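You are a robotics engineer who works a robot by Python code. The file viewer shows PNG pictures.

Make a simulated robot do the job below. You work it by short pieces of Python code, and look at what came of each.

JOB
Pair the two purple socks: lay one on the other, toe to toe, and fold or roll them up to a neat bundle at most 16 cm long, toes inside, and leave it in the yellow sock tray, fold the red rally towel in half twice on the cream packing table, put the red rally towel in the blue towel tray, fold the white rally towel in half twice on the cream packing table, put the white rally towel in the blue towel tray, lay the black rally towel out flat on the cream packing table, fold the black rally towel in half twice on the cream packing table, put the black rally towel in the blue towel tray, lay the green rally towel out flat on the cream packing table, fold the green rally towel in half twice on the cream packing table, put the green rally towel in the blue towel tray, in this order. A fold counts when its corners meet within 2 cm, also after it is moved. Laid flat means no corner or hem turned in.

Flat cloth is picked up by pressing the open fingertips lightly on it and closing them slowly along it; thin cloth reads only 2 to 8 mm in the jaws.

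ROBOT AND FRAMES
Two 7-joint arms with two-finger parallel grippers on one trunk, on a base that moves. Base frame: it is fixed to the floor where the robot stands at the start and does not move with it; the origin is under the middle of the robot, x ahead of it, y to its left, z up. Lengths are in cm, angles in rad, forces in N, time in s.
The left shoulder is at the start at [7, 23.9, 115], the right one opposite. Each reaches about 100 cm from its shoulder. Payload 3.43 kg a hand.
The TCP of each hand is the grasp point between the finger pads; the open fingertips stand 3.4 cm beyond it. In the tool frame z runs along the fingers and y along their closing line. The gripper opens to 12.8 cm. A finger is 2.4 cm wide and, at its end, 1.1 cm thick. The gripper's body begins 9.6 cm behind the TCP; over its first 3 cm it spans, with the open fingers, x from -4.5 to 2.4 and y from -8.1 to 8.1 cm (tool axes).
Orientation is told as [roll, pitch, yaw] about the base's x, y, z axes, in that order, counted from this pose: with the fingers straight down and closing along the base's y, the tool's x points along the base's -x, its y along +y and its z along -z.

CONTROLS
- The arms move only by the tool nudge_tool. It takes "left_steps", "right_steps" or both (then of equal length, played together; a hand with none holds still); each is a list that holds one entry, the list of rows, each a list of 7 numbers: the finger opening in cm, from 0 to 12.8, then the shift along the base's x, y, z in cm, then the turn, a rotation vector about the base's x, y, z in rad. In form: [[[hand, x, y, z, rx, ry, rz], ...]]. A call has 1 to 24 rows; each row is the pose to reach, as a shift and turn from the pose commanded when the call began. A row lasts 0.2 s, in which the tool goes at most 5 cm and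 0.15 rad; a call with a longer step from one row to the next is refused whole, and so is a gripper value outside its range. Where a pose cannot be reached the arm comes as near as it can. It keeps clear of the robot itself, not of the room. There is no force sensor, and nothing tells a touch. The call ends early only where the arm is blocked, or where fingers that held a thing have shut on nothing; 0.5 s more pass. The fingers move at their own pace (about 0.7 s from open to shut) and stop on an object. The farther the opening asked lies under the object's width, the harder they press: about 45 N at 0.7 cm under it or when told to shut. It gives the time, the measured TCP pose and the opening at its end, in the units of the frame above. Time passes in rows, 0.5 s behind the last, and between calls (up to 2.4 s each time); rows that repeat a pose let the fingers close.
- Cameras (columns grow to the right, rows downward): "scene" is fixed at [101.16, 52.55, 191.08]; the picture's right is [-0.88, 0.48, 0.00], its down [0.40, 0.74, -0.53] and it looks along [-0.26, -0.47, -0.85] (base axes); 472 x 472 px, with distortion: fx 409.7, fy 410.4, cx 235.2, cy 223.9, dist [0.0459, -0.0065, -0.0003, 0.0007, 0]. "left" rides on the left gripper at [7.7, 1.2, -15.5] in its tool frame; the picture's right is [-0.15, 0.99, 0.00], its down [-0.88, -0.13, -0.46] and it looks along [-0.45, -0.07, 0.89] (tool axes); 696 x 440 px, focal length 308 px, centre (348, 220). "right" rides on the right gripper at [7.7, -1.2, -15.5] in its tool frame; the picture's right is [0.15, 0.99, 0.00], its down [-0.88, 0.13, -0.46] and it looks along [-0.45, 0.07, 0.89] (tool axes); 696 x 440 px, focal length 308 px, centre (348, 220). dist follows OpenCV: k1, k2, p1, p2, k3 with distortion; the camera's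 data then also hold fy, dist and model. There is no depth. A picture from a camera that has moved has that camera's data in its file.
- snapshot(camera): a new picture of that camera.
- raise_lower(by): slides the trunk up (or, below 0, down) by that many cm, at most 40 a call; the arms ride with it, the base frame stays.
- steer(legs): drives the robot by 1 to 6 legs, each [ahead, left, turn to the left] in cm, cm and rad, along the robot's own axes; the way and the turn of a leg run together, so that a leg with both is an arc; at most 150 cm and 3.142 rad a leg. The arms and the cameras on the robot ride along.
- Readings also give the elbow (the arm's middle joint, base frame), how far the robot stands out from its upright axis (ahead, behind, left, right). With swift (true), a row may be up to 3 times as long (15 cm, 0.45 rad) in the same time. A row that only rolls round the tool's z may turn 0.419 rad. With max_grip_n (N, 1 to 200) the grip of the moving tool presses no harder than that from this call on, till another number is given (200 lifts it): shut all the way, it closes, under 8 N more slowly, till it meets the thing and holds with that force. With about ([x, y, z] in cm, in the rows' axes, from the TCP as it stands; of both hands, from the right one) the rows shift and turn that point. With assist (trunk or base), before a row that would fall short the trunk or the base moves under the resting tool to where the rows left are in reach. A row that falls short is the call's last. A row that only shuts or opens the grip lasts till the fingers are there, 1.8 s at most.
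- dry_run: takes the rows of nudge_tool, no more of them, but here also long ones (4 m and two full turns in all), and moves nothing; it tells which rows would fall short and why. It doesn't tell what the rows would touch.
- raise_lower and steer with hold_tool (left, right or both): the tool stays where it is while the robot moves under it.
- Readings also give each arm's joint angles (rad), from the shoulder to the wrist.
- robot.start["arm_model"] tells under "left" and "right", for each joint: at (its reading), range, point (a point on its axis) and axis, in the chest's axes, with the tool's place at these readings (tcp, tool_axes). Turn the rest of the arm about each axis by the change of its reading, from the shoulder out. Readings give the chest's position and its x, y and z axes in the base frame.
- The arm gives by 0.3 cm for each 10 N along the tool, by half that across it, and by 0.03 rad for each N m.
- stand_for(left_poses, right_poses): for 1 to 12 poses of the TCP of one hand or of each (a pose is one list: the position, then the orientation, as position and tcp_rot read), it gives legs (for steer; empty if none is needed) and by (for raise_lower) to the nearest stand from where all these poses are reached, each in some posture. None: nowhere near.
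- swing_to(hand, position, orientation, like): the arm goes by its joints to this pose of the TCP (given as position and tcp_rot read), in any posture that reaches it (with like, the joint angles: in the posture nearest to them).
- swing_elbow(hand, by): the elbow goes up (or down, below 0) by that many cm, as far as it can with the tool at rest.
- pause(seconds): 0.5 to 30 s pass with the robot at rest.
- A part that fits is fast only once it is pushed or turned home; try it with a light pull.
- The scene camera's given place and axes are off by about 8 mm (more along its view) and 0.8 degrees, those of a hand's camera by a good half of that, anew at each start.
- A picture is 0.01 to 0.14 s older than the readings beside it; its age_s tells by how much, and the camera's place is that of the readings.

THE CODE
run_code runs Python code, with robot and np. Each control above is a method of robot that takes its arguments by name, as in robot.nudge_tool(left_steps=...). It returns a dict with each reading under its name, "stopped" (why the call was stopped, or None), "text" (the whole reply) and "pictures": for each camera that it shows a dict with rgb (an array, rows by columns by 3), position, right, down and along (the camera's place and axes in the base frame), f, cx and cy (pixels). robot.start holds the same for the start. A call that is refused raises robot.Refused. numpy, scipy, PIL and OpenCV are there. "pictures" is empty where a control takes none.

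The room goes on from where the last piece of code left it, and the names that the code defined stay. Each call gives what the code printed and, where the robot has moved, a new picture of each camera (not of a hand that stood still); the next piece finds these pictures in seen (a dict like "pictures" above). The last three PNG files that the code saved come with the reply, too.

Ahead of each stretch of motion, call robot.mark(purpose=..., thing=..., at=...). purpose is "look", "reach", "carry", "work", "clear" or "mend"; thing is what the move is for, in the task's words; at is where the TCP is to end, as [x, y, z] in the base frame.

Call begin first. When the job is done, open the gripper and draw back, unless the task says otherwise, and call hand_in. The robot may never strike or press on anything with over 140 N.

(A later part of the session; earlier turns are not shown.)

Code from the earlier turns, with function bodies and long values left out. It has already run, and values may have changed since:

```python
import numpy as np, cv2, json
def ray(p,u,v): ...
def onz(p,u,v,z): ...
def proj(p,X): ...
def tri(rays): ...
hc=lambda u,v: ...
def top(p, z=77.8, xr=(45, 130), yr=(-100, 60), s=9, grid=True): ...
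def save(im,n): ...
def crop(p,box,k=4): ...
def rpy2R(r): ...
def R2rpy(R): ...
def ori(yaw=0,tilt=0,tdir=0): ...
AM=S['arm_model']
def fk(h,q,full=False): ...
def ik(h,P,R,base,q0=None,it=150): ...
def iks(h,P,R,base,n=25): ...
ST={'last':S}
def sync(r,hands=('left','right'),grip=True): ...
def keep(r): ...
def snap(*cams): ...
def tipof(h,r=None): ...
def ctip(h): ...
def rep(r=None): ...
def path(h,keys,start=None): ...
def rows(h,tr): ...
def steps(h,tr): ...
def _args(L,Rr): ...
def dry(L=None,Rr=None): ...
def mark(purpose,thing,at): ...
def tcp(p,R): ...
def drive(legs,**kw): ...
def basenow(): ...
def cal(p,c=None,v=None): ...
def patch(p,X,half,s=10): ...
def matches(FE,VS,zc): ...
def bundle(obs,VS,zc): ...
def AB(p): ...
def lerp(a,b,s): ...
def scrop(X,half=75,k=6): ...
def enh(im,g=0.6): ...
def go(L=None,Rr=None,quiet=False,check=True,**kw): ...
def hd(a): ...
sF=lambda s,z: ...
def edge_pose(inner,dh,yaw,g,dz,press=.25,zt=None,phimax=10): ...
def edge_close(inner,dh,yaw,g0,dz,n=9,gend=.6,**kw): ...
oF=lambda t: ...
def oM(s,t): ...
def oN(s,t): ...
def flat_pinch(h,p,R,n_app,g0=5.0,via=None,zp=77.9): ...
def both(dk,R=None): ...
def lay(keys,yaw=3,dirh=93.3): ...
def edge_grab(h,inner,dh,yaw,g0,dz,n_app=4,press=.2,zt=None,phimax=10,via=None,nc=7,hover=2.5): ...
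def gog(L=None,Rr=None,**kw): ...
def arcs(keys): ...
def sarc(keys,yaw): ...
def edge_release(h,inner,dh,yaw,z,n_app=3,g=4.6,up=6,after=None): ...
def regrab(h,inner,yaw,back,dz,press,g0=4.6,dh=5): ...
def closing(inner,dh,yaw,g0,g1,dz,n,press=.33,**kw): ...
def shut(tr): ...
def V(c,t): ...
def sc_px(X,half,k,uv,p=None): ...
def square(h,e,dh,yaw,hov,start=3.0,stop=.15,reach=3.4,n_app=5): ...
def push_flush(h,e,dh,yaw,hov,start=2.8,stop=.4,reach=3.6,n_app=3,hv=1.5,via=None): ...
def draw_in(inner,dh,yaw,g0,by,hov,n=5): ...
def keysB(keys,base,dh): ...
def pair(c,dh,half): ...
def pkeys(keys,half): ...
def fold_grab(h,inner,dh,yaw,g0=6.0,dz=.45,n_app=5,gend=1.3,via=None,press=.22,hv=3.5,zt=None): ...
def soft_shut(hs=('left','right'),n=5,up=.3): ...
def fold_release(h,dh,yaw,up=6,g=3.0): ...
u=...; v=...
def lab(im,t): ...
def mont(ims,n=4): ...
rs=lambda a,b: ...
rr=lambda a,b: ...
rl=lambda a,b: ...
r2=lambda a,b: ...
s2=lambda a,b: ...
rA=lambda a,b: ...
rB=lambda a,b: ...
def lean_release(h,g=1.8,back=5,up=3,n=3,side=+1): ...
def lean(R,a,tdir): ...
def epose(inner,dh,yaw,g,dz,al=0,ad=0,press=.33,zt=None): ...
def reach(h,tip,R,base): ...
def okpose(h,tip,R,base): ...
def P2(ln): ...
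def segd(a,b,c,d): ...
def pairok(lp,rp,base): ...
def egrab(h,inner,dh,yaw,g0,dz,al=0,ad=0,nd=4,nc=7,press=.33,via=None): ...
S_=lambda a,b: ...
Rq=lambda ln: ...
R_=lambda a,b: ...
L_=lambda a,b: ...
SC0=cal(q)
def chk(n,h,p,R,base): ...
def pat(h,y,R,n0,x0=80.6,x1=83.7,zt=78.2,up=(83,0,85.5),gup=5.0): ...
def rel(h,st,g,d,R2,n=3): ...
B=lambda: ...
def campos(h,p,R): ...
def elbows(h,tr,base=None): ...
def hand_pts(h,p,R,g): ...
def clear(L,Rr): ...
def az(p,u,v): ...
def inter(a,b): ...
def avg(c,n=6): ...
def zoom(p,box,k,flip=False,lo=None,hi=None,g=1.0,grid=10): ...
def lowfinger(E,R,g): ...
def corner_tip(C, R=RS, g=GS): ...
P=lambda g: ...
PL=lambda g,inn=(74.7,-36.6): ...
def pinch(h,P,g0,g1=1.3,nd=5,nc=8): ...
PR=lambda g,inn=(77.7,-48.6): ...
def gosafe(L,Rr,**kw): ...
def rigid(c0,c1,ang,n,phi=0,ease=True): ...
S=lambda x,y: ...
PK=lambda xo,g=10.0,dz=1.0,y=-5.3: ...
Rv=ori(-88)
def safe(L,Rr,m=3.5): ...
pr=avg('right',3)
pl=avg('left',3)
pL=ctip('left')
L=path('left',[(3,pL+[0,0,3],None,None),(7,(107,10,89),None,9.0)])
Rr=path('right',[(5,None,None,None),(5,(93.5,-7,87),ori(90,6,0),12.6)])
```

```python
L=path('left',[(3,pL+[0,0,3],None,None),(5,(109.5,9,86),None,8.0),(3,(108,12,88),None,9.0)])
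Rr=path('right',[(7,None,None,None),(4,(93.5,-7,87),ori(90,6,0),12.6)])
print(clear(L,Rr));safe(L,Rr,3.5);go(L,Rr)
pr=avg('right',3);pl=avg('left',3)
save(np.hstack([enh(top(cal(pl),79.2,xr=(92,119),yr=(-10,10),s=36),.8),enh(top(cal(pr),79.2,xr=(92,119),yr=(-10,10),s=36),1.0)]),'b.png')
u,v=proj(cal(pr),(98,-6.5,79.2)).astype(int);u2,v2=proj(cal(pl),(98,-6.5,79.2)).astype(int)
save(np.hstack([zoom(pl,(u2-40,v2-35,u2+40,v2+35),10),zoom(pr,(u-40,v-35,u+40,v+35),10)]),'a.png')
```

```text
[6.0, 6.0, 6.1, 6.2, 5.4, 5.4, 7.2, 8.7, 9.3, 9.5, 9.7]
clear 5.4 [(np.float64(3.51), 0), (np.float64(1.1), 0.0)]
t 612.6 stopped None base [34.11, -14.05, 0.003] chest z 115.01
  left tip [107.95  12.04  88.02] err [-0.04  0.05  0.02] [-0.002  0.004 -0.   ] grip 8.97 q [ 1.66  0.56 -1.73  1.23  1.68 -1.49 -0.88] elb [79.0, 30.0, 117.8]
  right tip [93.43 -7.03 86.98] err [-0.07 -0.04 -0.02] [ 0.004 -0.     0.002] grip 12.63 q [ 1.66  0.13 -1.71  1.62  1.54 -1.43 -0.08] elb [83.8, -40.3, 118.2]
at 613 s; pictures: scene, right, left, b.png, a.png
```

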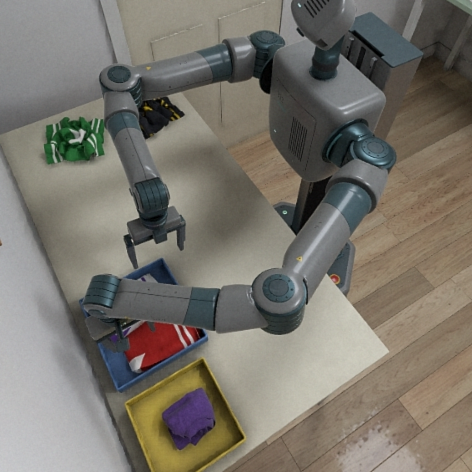

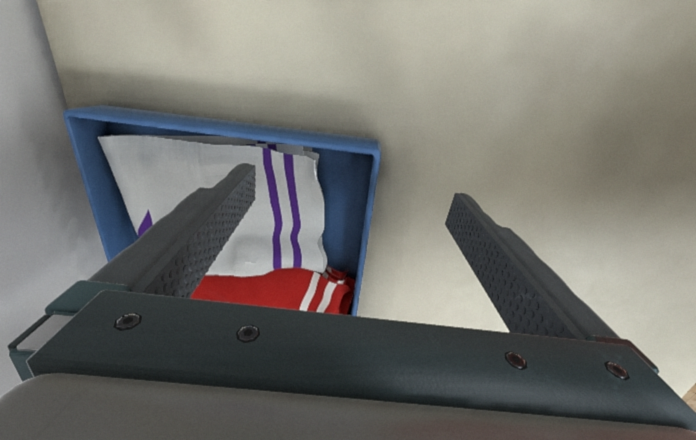

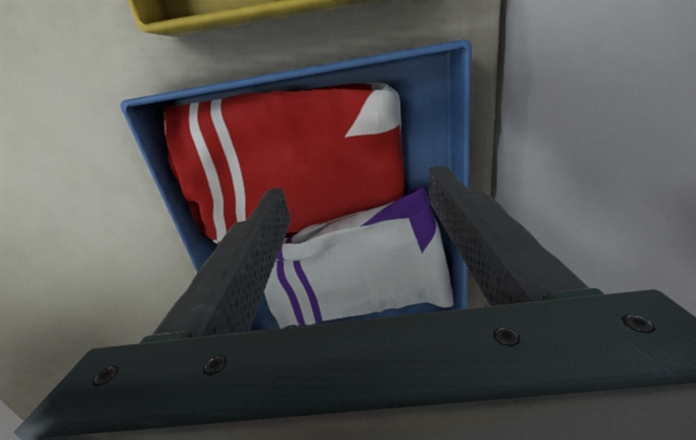

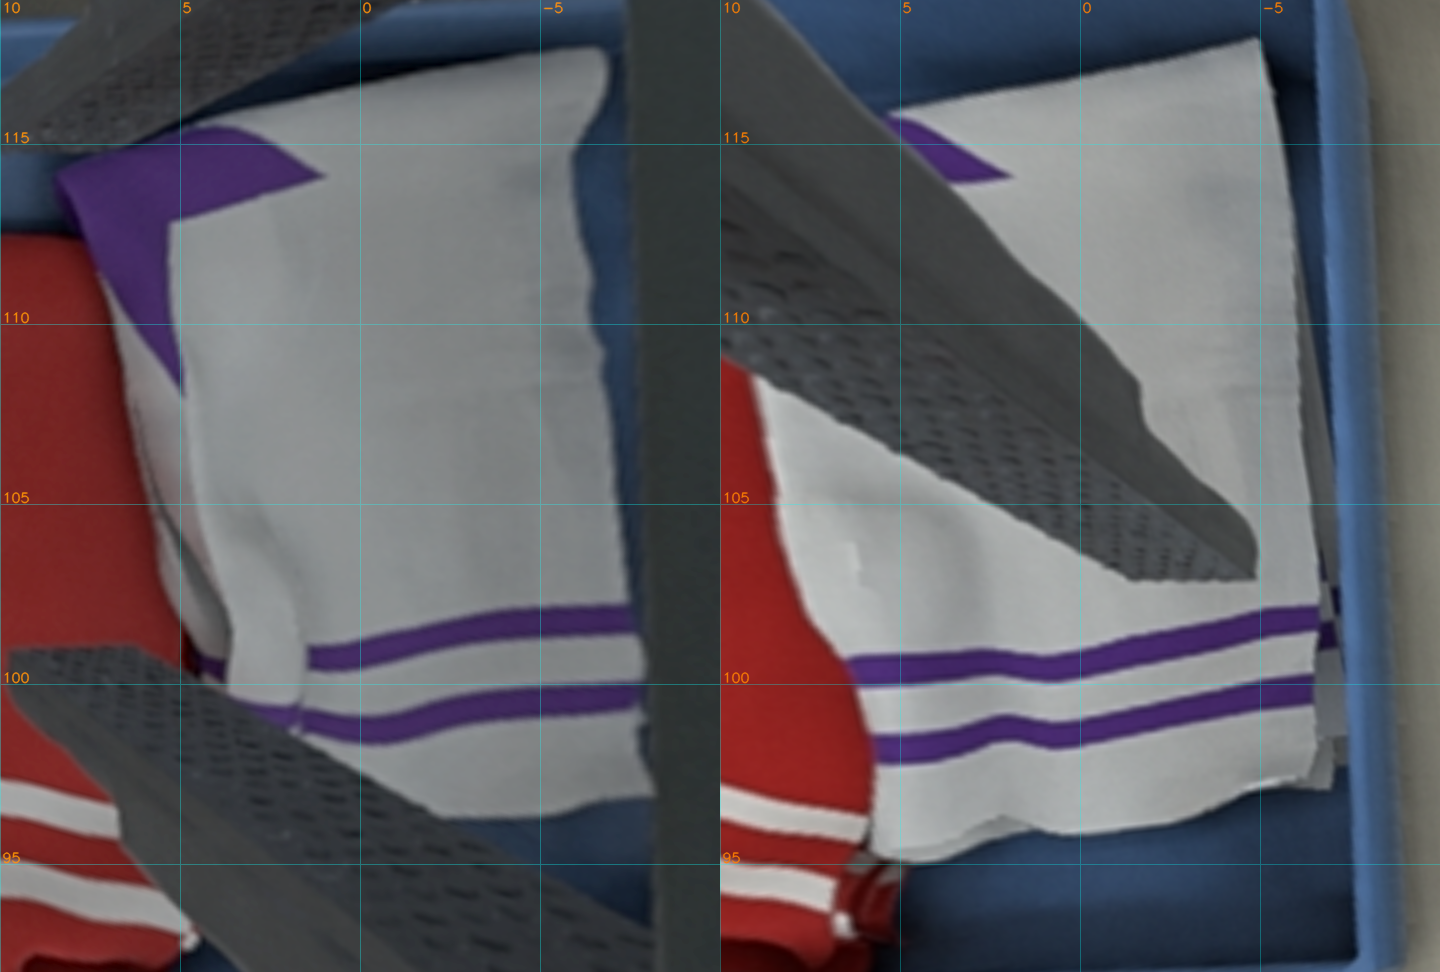

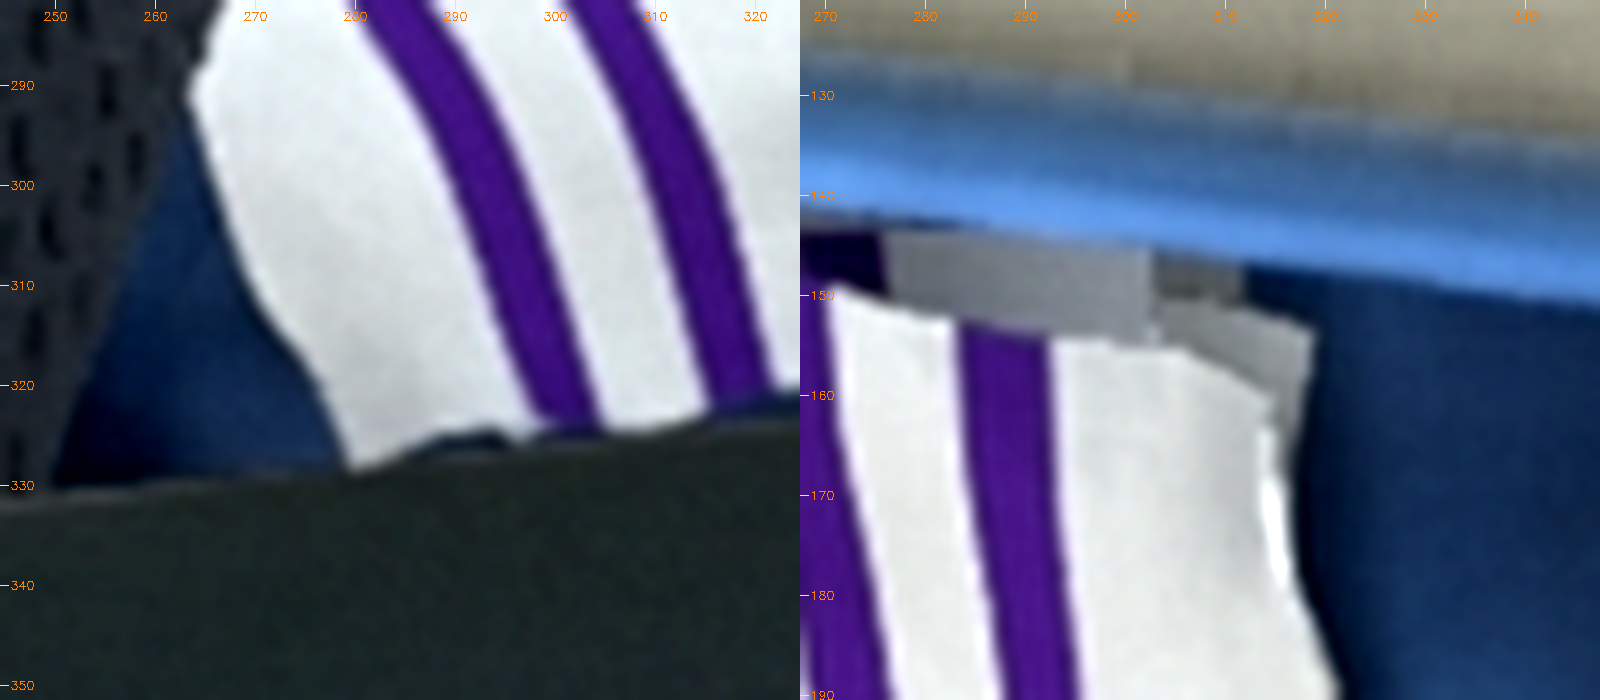

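```python
cl,cr=cal(pl),cal(pr)
print('C1',tri([ray(cl,279.5,328),ray(cr,314.5,160.5)]))
mark('work','white rally towel',(97.8,-5.5,82.7))
Rp=ori(90,4,0)
Rr=path('right',[(5,(100.6,-5.5,82),Rp,0.6),(2,(100.2,-5.5,80.0),None,None),(4,(97.9,-5.5,79.65),None,None),(2,(97.7,-5.5,79.15),None,None),(1,None,None,None),(5,(96.5,-6,85.5),None,9)])
L=path('left',[(10,(103,16,95),None,6),(9,None,None,None)])
safe(L,Rr);go(L,Rr)
pr=avg('right',3);pl=avg('left',3)
save(np.hstack([enh(top(cal(pl),79.2,xr=(90,119),yr=(-10,20),s=28),.8),enh(top(cal(pr),79.2,xr=(90,119),yr=(-10,20),s=28),1.0)]),'b.png')
u,v=proj(cal(pr),(98,-6.5,79.2)).astype(int);u2,v2=proj(cal(pl),(98,-6.5,79.2)).astype(int)
save(np.hstack([zoom(pl,(u2-40,v2-35,u2+40,v2+35),10),zoom(pr,(u-40,v-35,u+40,v+35),10)]),'a.png')
```

```text
C1 (array([97.32107165, -6.72278422, 80.49499937]), [0.14, 0.14])
clear 9.9 [(np.float64(1.44), 0), (np.float64(2.65), 0.007)]
t 616.9 stopped None base [34.11, -14.05, 0.003] chest z 114.85
  left tip [102.96  16.04  94.98] err [-0.05  0.06 -0.02] [-0.005 -0.002 -0.002] grip 5.97 q [ 1.78  0.72 -1.72  1.44  1.72 -1.57 -0.82] elb [74.8, 35.7, 121.5]
  right tip [96.5  -5.99 85.48] err [-0.    0.   -0.02] [ 0.002 -0.002  0.002] grip 9.0 q [ 1.63  0.08 -1.72  1.45  1.57 -1.42 -0.2 ] elb [84.0, -38.2, 117.0]
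at 617 s; pictures: scene, right, left, b.png, a.png
```

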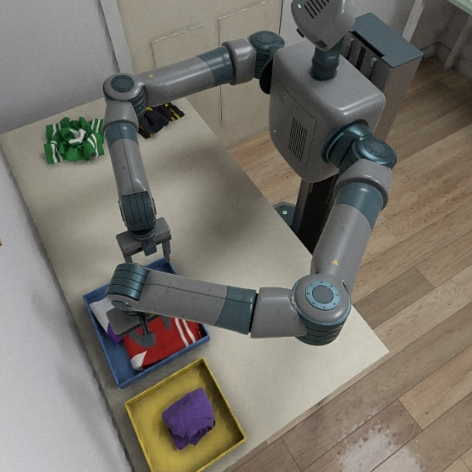

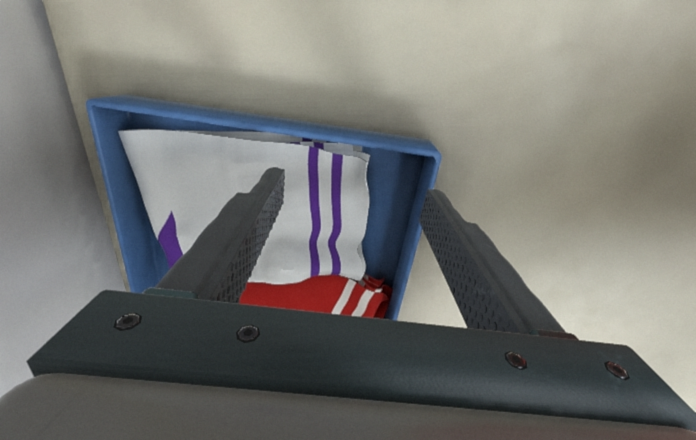

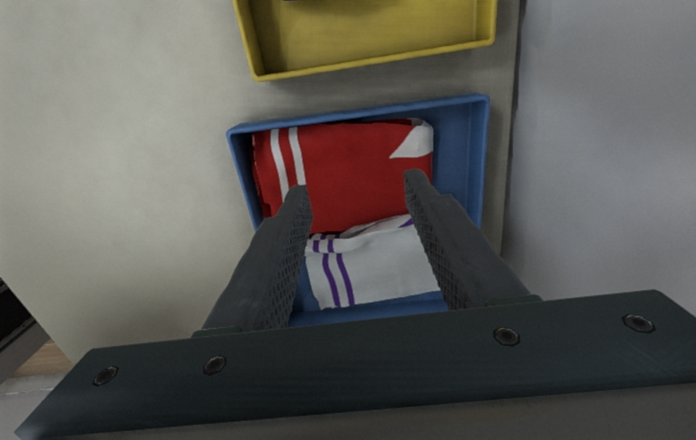

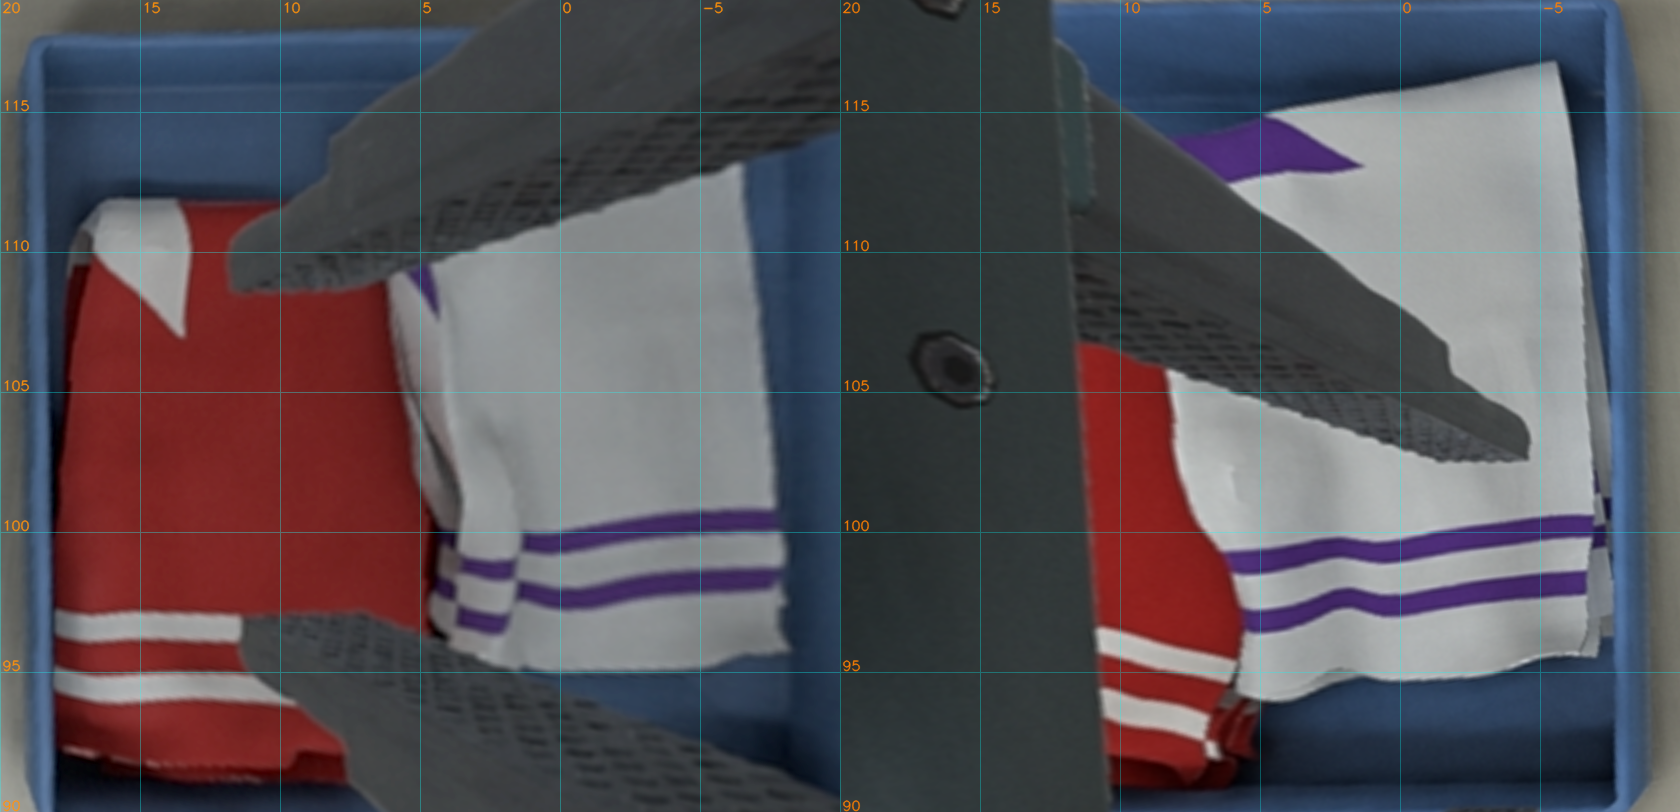

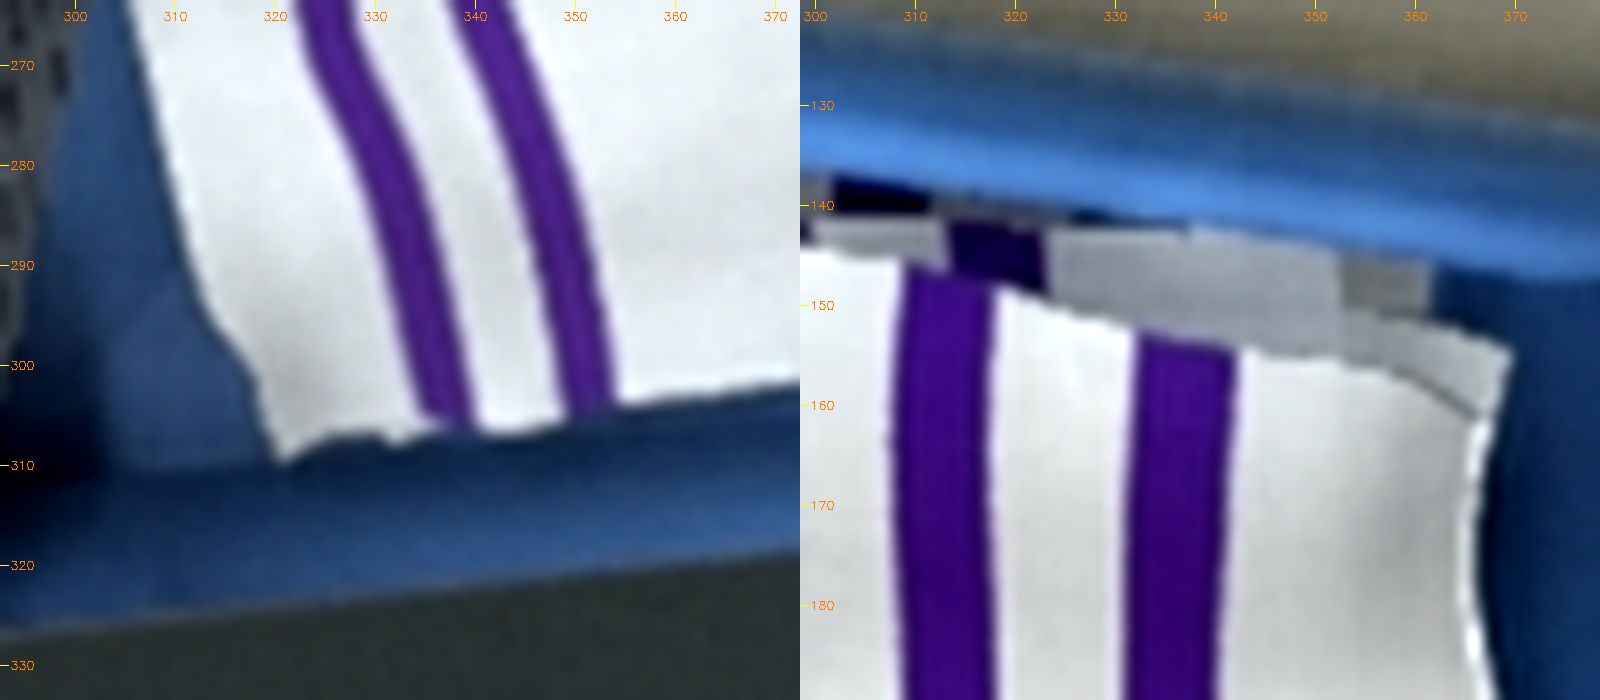

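```python
import inspect
s=avg('scene',10)
save(cv2.resize(s['rgb'],None,fx=2,fy=2,interpolation=cv2.INTER_CUBIC),'a.png')
save(top(cal(s),78.5,xr=(48,128),yr=(-100,30),s=8),'b.png')
save(enh(top(cal(s),78.8,xr=(52,122),yr=(-95,-48),s=16)),'c.png')
```

```text
at 617 s; pictures: a.png, b.png, c.png
```

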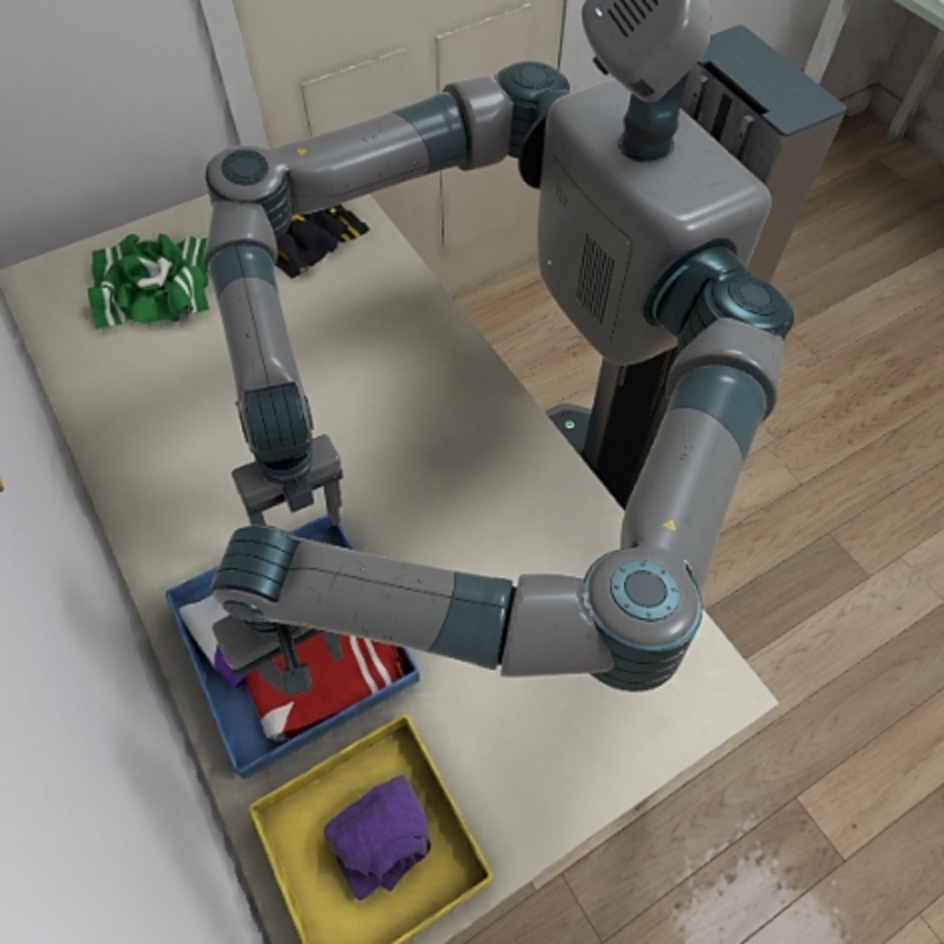

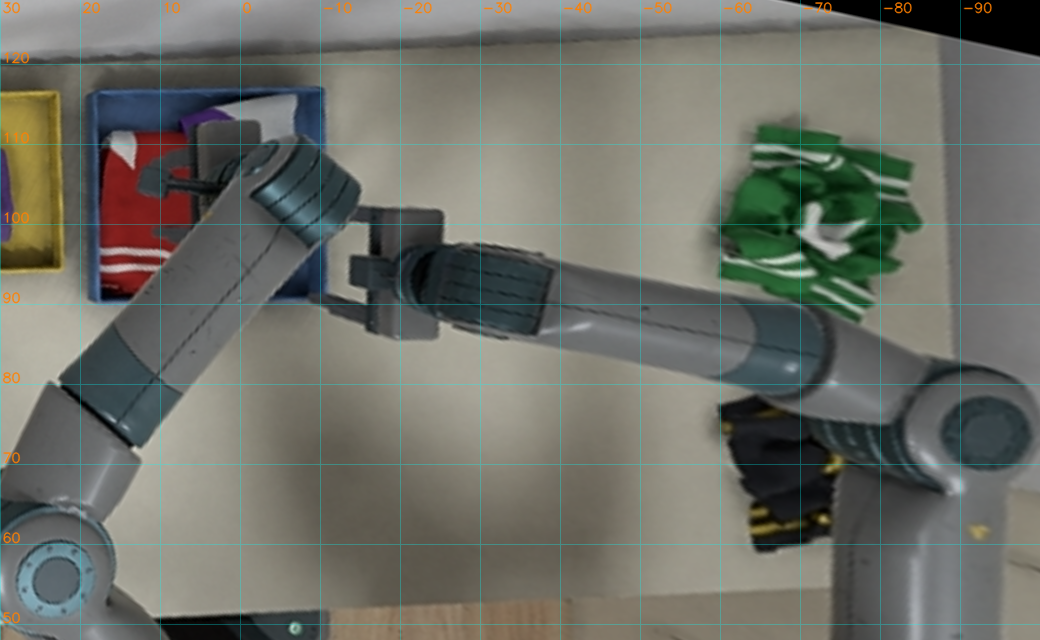

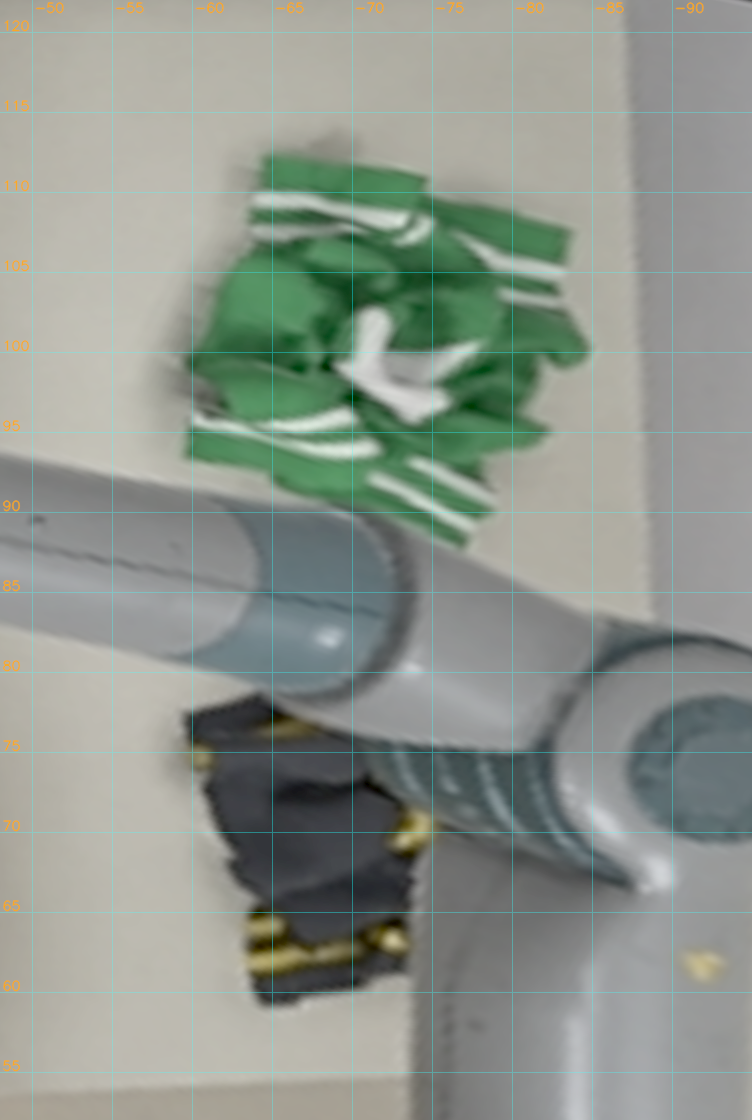

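```python
s0=cal(SC0) if 'cam' in SC0 else cal(SC0,'scene')
save(np.hstack([top(s0,82.3,xr=(85,125),yr=(-15,25),s=14),top(cal(ST['scene']),82.3,xr=(85,125),yr=(-15,25),s=14)]),'a.png')
save(enh(top(s0,78.8,xr=(52,92),yr=(-92,-52),s=24),.5),'b.png')
print(robot.start['text'][:1500] if 'text' in robot.start else '')
rep()
```

```text
t: 0.0
left_position: [59.81, 8.13, 103.16]
left_tcp_rot: [0.0, 0.002, 0.002]
left_grip_width: 12.81
left_joint angles: [1.761, 0.44, -1.522, 1.693, 1.758, -1.676, 1.269]
left_elbow: [46.4, 39.2, 122.8]
right_position: [42.07, -43.12, 104.23]
right_tcp_rot: [0.0, 0.002, -0.002]
right_grip_width: 12.81
right_joint angles: [-0.161, 2.138, 0.162, 2.19, 2.028, -1.236, 0.637]
right_elbow: [13.9, -59.8, 137.7]
trunk travel left (down, up): [-63.1, 30.9]
robot x, y, heading: [-0.02, 0.09, -0.0]
stands out: [65.0, 30.0, 46.0, 69.0]
chest position: [0.4, -0.14, 115.01]
chest axes: [[1.0, 0.0, -0.0035], [0.0, 1.0, 0.0012], [0.0035, -0.0012, 1.0]]
t 616.9 stopped None base [34.11, -14.05, 0.003] chest z 114.85
  left tip [102.96  16.04  94.98] err [-0.05  0.06 -0.02] [-0.005 -0.002 -0.002] grip 5.97 q [ 1.78  0.72 -1.72  1.44  1.72 -1.57 -0.82] elb [74.8, 35.7, 121.5]
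  right tip [96.5  -5.99 85.48] err [-0.    0.   -0.02] [ 0.002 -0.002  0.002] grip 9.0 q [ 1.63  0.08 -1.72  1.45  1.57 -1.42 -0.2 ] elb [84.0, -38.2, 117.0]
at 617 s; pictures: a.png, b.png
```

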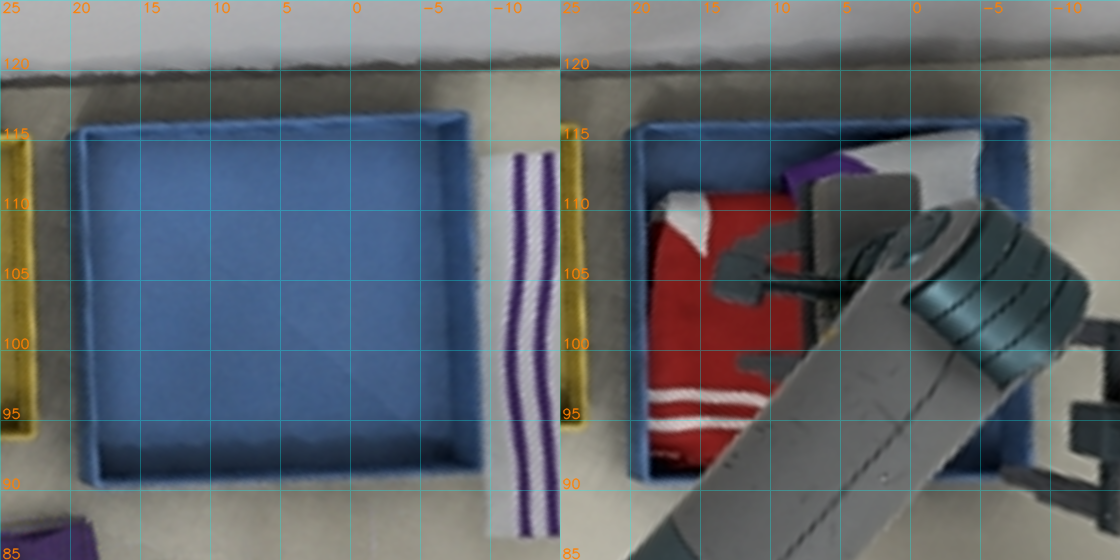

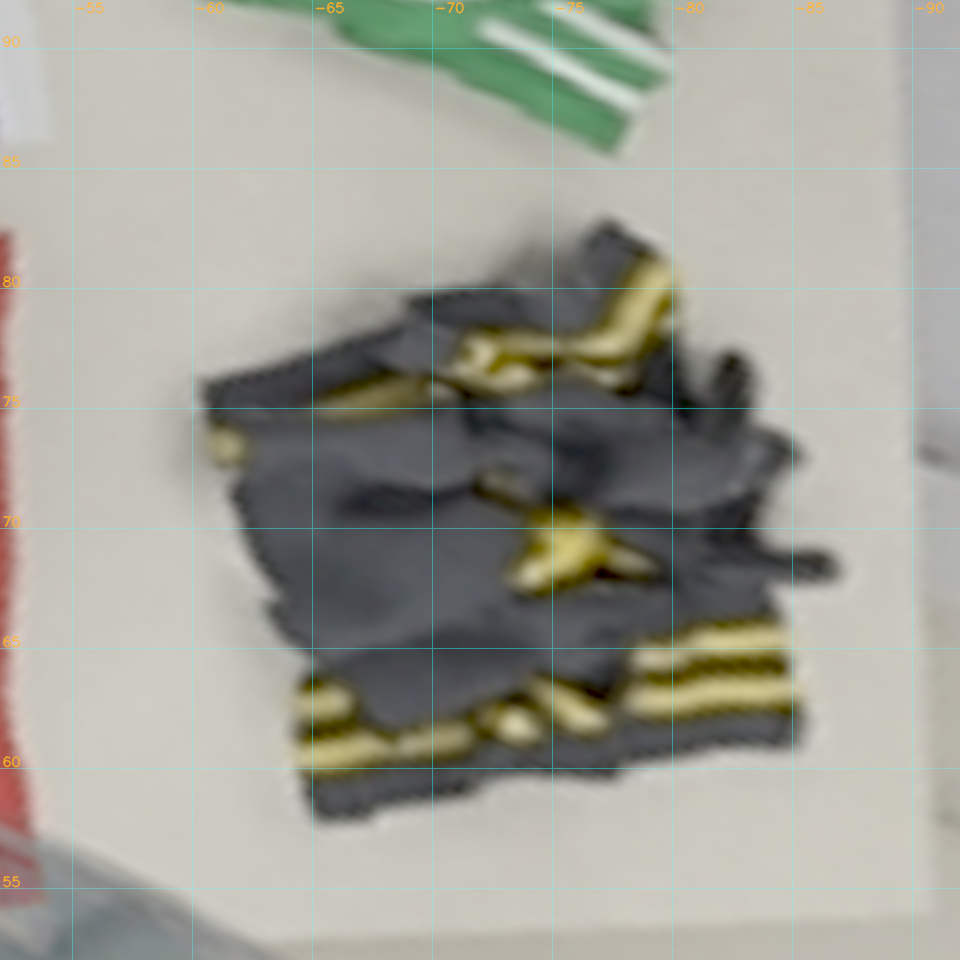

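```python
print(SC0['position'],cal(ST['scene'])['position'],ST['scene']['position'])
s0=SC0
save(np.hstack([top(s0,82.3,xr=(85,125),yr=(-15,25),s=14),top(cal(ST['scene']),82.3,xr=(85,125),yr=(-15,25),s=14)]),'a.png')
save(enh(top(s0,78.8,xr=(52,92),yr=(-92,-52),s=24),.5),'b.png')
u,v=proj(s0,(70,-70,79));print(u,v)
save(zoom(s0,(int(u)-40,int(v)-30,int(u)+40,int(v)+30),12,g=.55),'c.png')
```

```text
[101.03314158  52.08036201 191.16852014] [101.03314158  52.08036201 191.16852014] [101.16  52.55 191.08]
152.56962546516064 114.11120927236652
at 617 s; pictures: a.png, b.png, c.png
```

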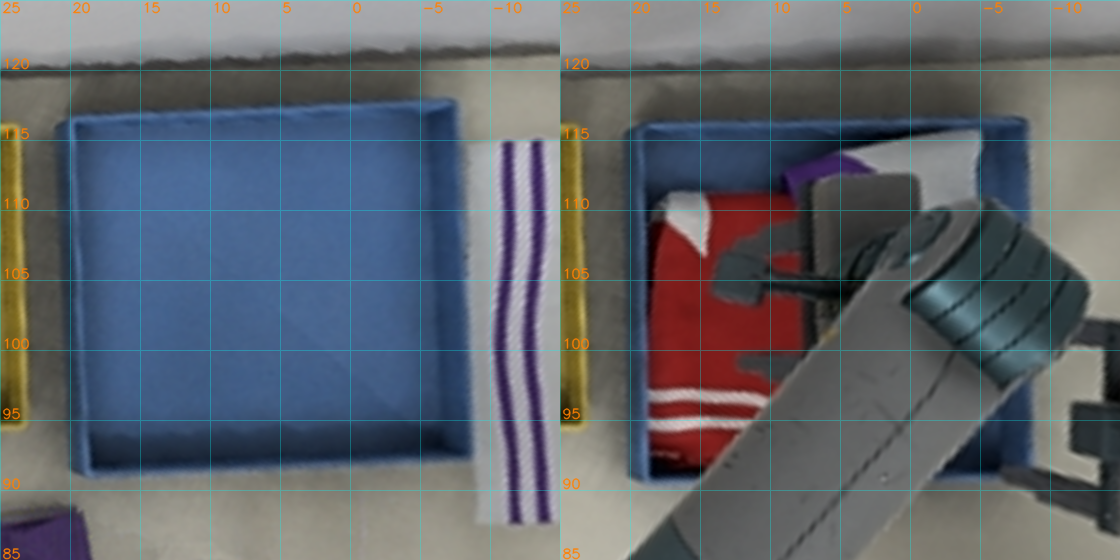

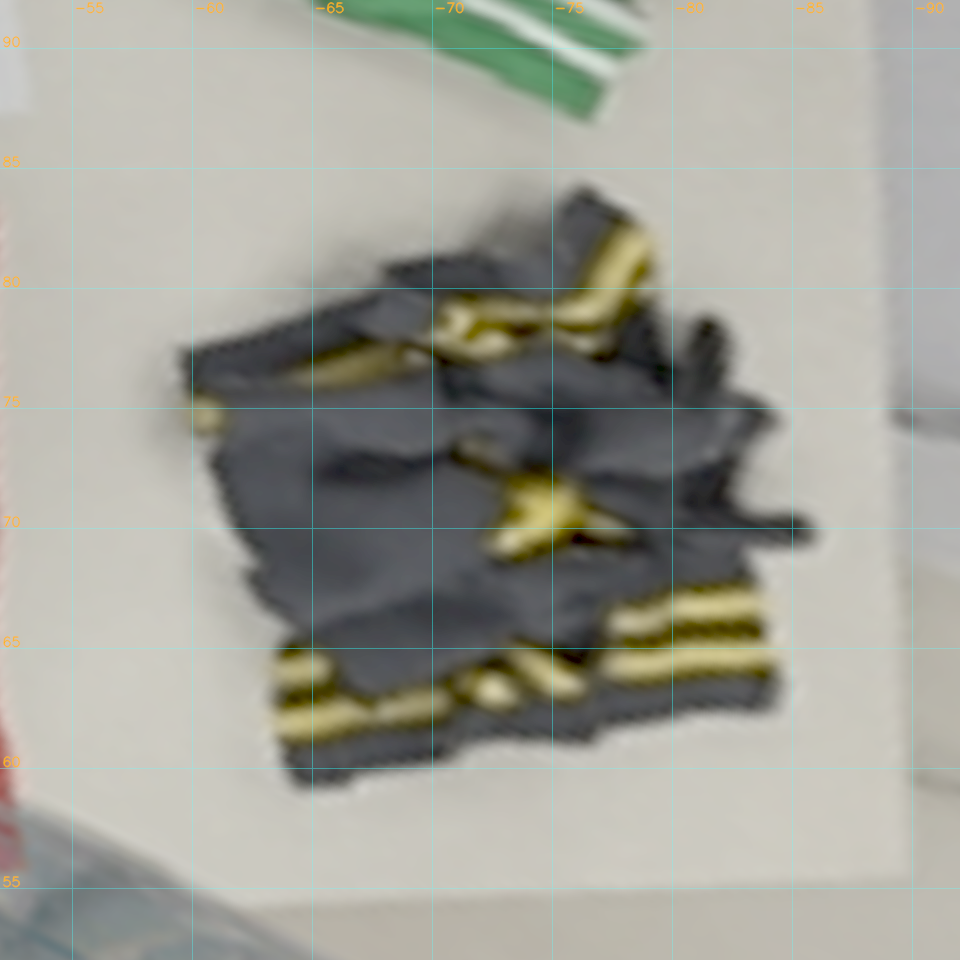

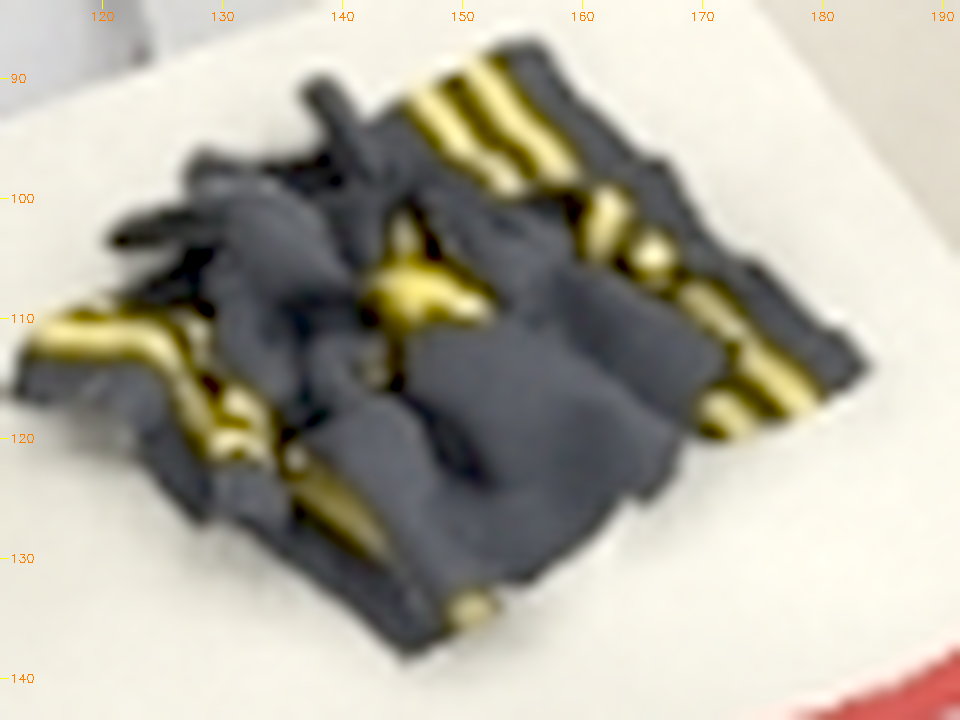

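```python
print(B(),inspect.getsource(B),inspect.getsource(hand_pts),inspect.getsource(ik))
for base in [(18,-34.5,0,115),(21,-34.5,0,115),(24,-34.5,0,115),(21,-34.5,0,122),(24,-34.5,0,122),(21,-37,0,115)]:
    o=[]
    for n,h,p,R in [('N','right',(61.6,-65.5,78),lean(ori(0,6,-90),4,0)),('N2','right',(61.6,-65.5,78),lean(ori(0,20,-90),4,0)),('F','left',(75.5,-61.5,78),lean(ori(-180,10,-90),5,180)),('F2','left',(75.5,-61.5,78),lean(ori(-180,20,-90),5,180)),
        ('Nup','right',(61,-52,108),ori(25)),('Fup','left',(84,-40,108),ori(-155)),
        ('hangR','right',(90,-52,108),ori(90)),('hangL','left',(90,-15,108),ori(-90)),
        ('nearR','right',(63,-52,78),ori(90,8,180)),('nearL','left',(63,-15,78),ori(-90,8,180)),
        ('f1R','right',(84,-52,79.6),ori(90,37,0)),('f1L','left',(84,-15,79.6),ori(-90,37,0)),
        ('f2L','left',(86.6,-52,80),lean(ori(-180,27,-90),13,180)),('f2R','right',(77.7,-51,81),lean(ori(0,27,-90),13,0)),
        ('g2L','left',(86.6,-16,78),lean(ori(-180,5,-90),9,180)),('g2R','right',(77.7,-16,78),lean(ori(0,5,-90),9,0))]:
        m,q,el=okpose(h,np.array(p,float),R,base);o.append('%s %.2f(%d)'%(n,m,el[1]))
    print(base,o)
```

```text
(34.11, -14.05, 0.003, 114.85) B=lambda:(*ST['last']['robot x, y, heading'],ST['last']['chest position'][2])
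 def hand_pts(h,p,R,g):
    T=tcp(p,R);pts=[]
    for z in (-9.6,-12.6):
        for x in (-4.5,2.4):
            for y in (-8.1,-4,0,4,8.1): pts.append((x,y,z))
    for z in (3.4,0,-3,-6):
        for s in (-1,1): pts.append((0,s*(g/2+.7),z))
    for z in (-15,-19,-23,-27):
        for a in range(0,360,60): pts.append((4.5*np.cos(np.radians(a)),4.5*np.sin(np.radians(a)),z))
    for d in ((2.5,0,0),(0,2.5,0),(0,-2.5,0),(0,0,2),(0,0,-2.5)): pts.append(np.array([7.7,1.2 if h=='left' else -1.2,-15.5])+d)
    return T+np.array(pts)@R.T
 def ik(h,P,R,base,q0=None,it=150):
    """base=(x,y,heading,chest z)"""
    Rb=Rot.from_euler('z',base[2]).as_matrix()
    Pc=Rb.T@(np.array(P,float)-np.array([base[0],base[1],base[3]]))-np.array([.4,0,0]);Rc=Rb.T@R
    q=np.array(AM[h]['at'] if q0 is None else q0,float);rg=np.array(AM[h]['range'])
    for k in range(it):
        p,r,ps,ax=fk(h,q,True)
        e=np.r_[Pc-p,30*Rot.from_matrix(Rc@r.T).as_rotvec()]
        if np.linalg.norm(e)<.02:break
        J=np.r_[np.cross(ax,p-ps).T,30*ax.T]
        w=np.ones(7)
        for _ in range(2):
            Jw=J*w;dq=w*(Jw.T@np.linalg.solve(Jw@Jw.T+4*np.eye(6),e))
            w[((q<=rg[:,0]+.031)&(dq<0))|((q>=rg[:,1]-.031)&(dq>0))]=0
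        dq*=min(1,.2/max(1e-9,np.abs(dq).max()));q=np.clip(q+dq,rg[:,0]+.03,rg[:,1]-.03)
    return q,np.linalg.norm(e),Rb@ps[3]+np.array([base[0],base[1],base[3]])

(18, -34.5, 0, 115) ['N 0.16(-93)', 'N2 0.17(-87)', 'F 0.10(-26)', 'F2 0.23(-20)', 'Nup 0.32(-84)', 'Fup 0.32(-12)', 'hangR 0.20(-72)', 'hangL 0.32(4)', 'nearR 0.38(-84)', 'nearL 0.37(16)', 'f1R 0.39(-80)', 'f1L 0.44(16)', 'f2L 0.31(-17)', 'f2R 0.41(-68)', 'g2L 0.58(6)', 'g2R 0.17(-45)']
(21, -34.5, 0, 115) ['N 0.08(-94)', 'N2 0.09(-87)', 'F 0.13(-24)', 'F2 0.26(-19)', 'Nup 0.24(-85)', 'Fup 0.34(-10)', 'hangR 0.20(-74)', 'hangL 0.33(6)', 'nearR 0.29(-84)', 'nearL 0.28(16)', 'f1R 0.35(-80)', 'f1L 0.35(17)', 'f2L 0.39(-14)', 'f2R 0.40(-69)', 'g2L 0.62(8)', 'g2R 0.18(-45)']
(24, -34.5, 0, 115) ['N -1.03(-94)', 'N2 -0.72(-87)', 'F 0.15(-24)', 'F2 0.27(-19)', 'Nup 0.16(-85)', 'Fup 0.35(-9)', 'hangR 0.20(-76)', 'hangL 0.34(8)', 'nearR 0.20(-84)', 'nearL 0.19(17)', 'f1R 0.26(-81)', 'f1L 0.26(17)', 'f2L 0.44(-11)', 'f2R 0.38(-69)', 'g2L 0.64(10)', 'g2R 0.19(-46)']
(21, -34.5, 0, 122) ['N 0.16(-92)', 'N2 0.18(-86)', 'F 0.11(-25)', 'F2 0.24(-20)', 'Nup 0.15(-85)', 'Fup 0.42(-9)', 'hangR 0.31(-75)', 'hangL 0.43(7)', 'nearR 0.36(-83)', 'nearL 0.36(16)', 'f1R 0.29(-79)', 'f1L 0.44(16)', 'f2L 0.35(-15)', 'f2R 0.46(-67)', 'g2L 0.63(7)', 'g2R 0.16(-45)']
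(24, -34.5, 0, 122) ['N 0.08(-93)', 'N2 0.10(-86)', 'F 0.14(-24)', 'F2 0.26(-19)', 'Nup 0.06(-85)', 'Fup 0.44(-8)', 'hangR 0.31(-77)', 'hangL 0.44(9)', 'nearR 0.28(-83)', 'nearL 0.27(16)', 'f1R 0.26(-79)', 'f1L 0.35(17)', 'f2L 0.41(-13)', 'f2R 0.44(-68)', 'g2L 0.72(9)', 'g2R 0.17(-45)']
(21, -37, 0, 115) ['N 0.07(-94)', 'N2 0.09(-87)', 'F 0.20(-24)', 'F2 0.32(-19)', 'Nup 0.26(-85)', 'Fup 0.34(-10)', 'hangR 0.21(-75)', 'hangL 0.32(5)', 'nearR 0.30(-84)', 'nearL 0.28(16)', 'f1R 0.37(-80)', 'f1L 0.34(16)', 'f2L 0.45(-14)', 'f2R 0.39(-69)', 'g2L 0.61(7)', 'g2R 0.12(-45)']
at 617 s; pictures: none, as the robot has not moved
```

```python
for base in [(22,-27,-.45,115),(26,-27,-.45,115),(26,-24,-.45,115),(28,-24,-.6,115),(24,-28,-.3,115),(30,-22,-.6,115),(26,-24,-.45,120)]:
    o=[]
    for n,h,p,R in [('N','right',(61.6,-65.5,78),lean(ori(0,3,-90),5,0)),('Nhi','right',(60,-62,90),lean(ori(0,3,-90),5,0)),('F','left',(75.5,-61.5,78),lean(ori(-180,3,-90),5,180)),('F2','left',(75.5,-61.5,78),lean(ori(-170,15,-90),5,180)),
        ('Nup','right',(57,-58,110),ori(10)),('Fup','left',(84,-50,110),ori(-170))]:
        m,q,el=okpose(h,np.array(p,float),R,base);o.append('%s %.2f(%d)'%(n,m,el[1]))
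    print(base,o)
print(np.round(AM['right']['range'],2));print(np.round(AM['left']['range'],2))
```

```text
(22, -27, -0.45, 115) ['N 0.41(-88)', 'Nhi 0.30(-88)', 'F 0.48(-26)', 'F2 0.62(-21)', 'Nup 0.30(-85)', 'Fup 0.30(-17)']
(26, -27, -0.45, 115) ['N 0.29(-90)', 'Nhi 0.17(-89)', 'F 0.47(-27)', 'F2 0.61(-21)', 'Nup 0.32(-86)', 'Fup 0.32(-16)']
(26, -24, -0.45, 115) ['N 0.32(-88)', 'Nhi 0.20(-87)', 'F 0.40(-26)', 'F2 0.54(-21)', 'Nup 0.29(-85)', 'Fup 0.32(-16)']
(28, -24, -0.6, 115) ['N 0.38(-87)', 'Nhi 0.26(-86)', 'F 0.59(-27)', 'F2 0.72(-22)', 'Nup 0.31(-83)', 'Fup 0.32(-16)']
(24, -28, -0.3, 115) ['N 0.23(-91)', 'Nhi 0.11(-90)', 'F 0.29(-26)', 'F2 0.44(-21)', 'Nup 0.28(-87)', 'Fup 0.31(-17)']
(30, -22, -0.6, 115) ['N 0.35(-86)', 'Nhi 0.22(-85)', 'F 0.54(-27)', 'F2 0.66(-23)', 'Nup 0.30(-83)', 'Fup 0.33(-16)']
(26, -24, -0.45, 120) ['N 0.37(-87)', 'Nhi 0.20(-87)', 'F 0.38(-27)', 'F2 0.52(-21)', 'Nup 0.27(-85)', 'Fup 0.38(-16)']
[[-1.15  2.97]
 [-0.4   2.57]
 [-2.57  2.57]
 [ 0.03  2.51]
 [-2.86  2.86]
 [-2.01  2.01]
 [-3.    3.  ]]
[[-1.15  2.97]
 [-0.4   2.57]
 [-2.57  2.57]
 [ 0.03  2.51]
 [-2.86  2.86]
 [-2.01  2.01]
 [-3.    3.  ]]
at 617 s; pictures: none, as the robot has not moved
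```

```python
pl=cal(avg('left',8));pr=cal(avg('right',8))
save(np.vstack([enh(pl['rgb'],.8),enh(pr['rgb'],.8)]),'a.png')
save(zoom(pr,(320,115,410,195),11,g=.9),'b.png')
save(zoom(pl,(280,270,370,350),11,g=.9),'c.png')
```

```text
at 617 s; pictures: a.png, b.png, c.png
```

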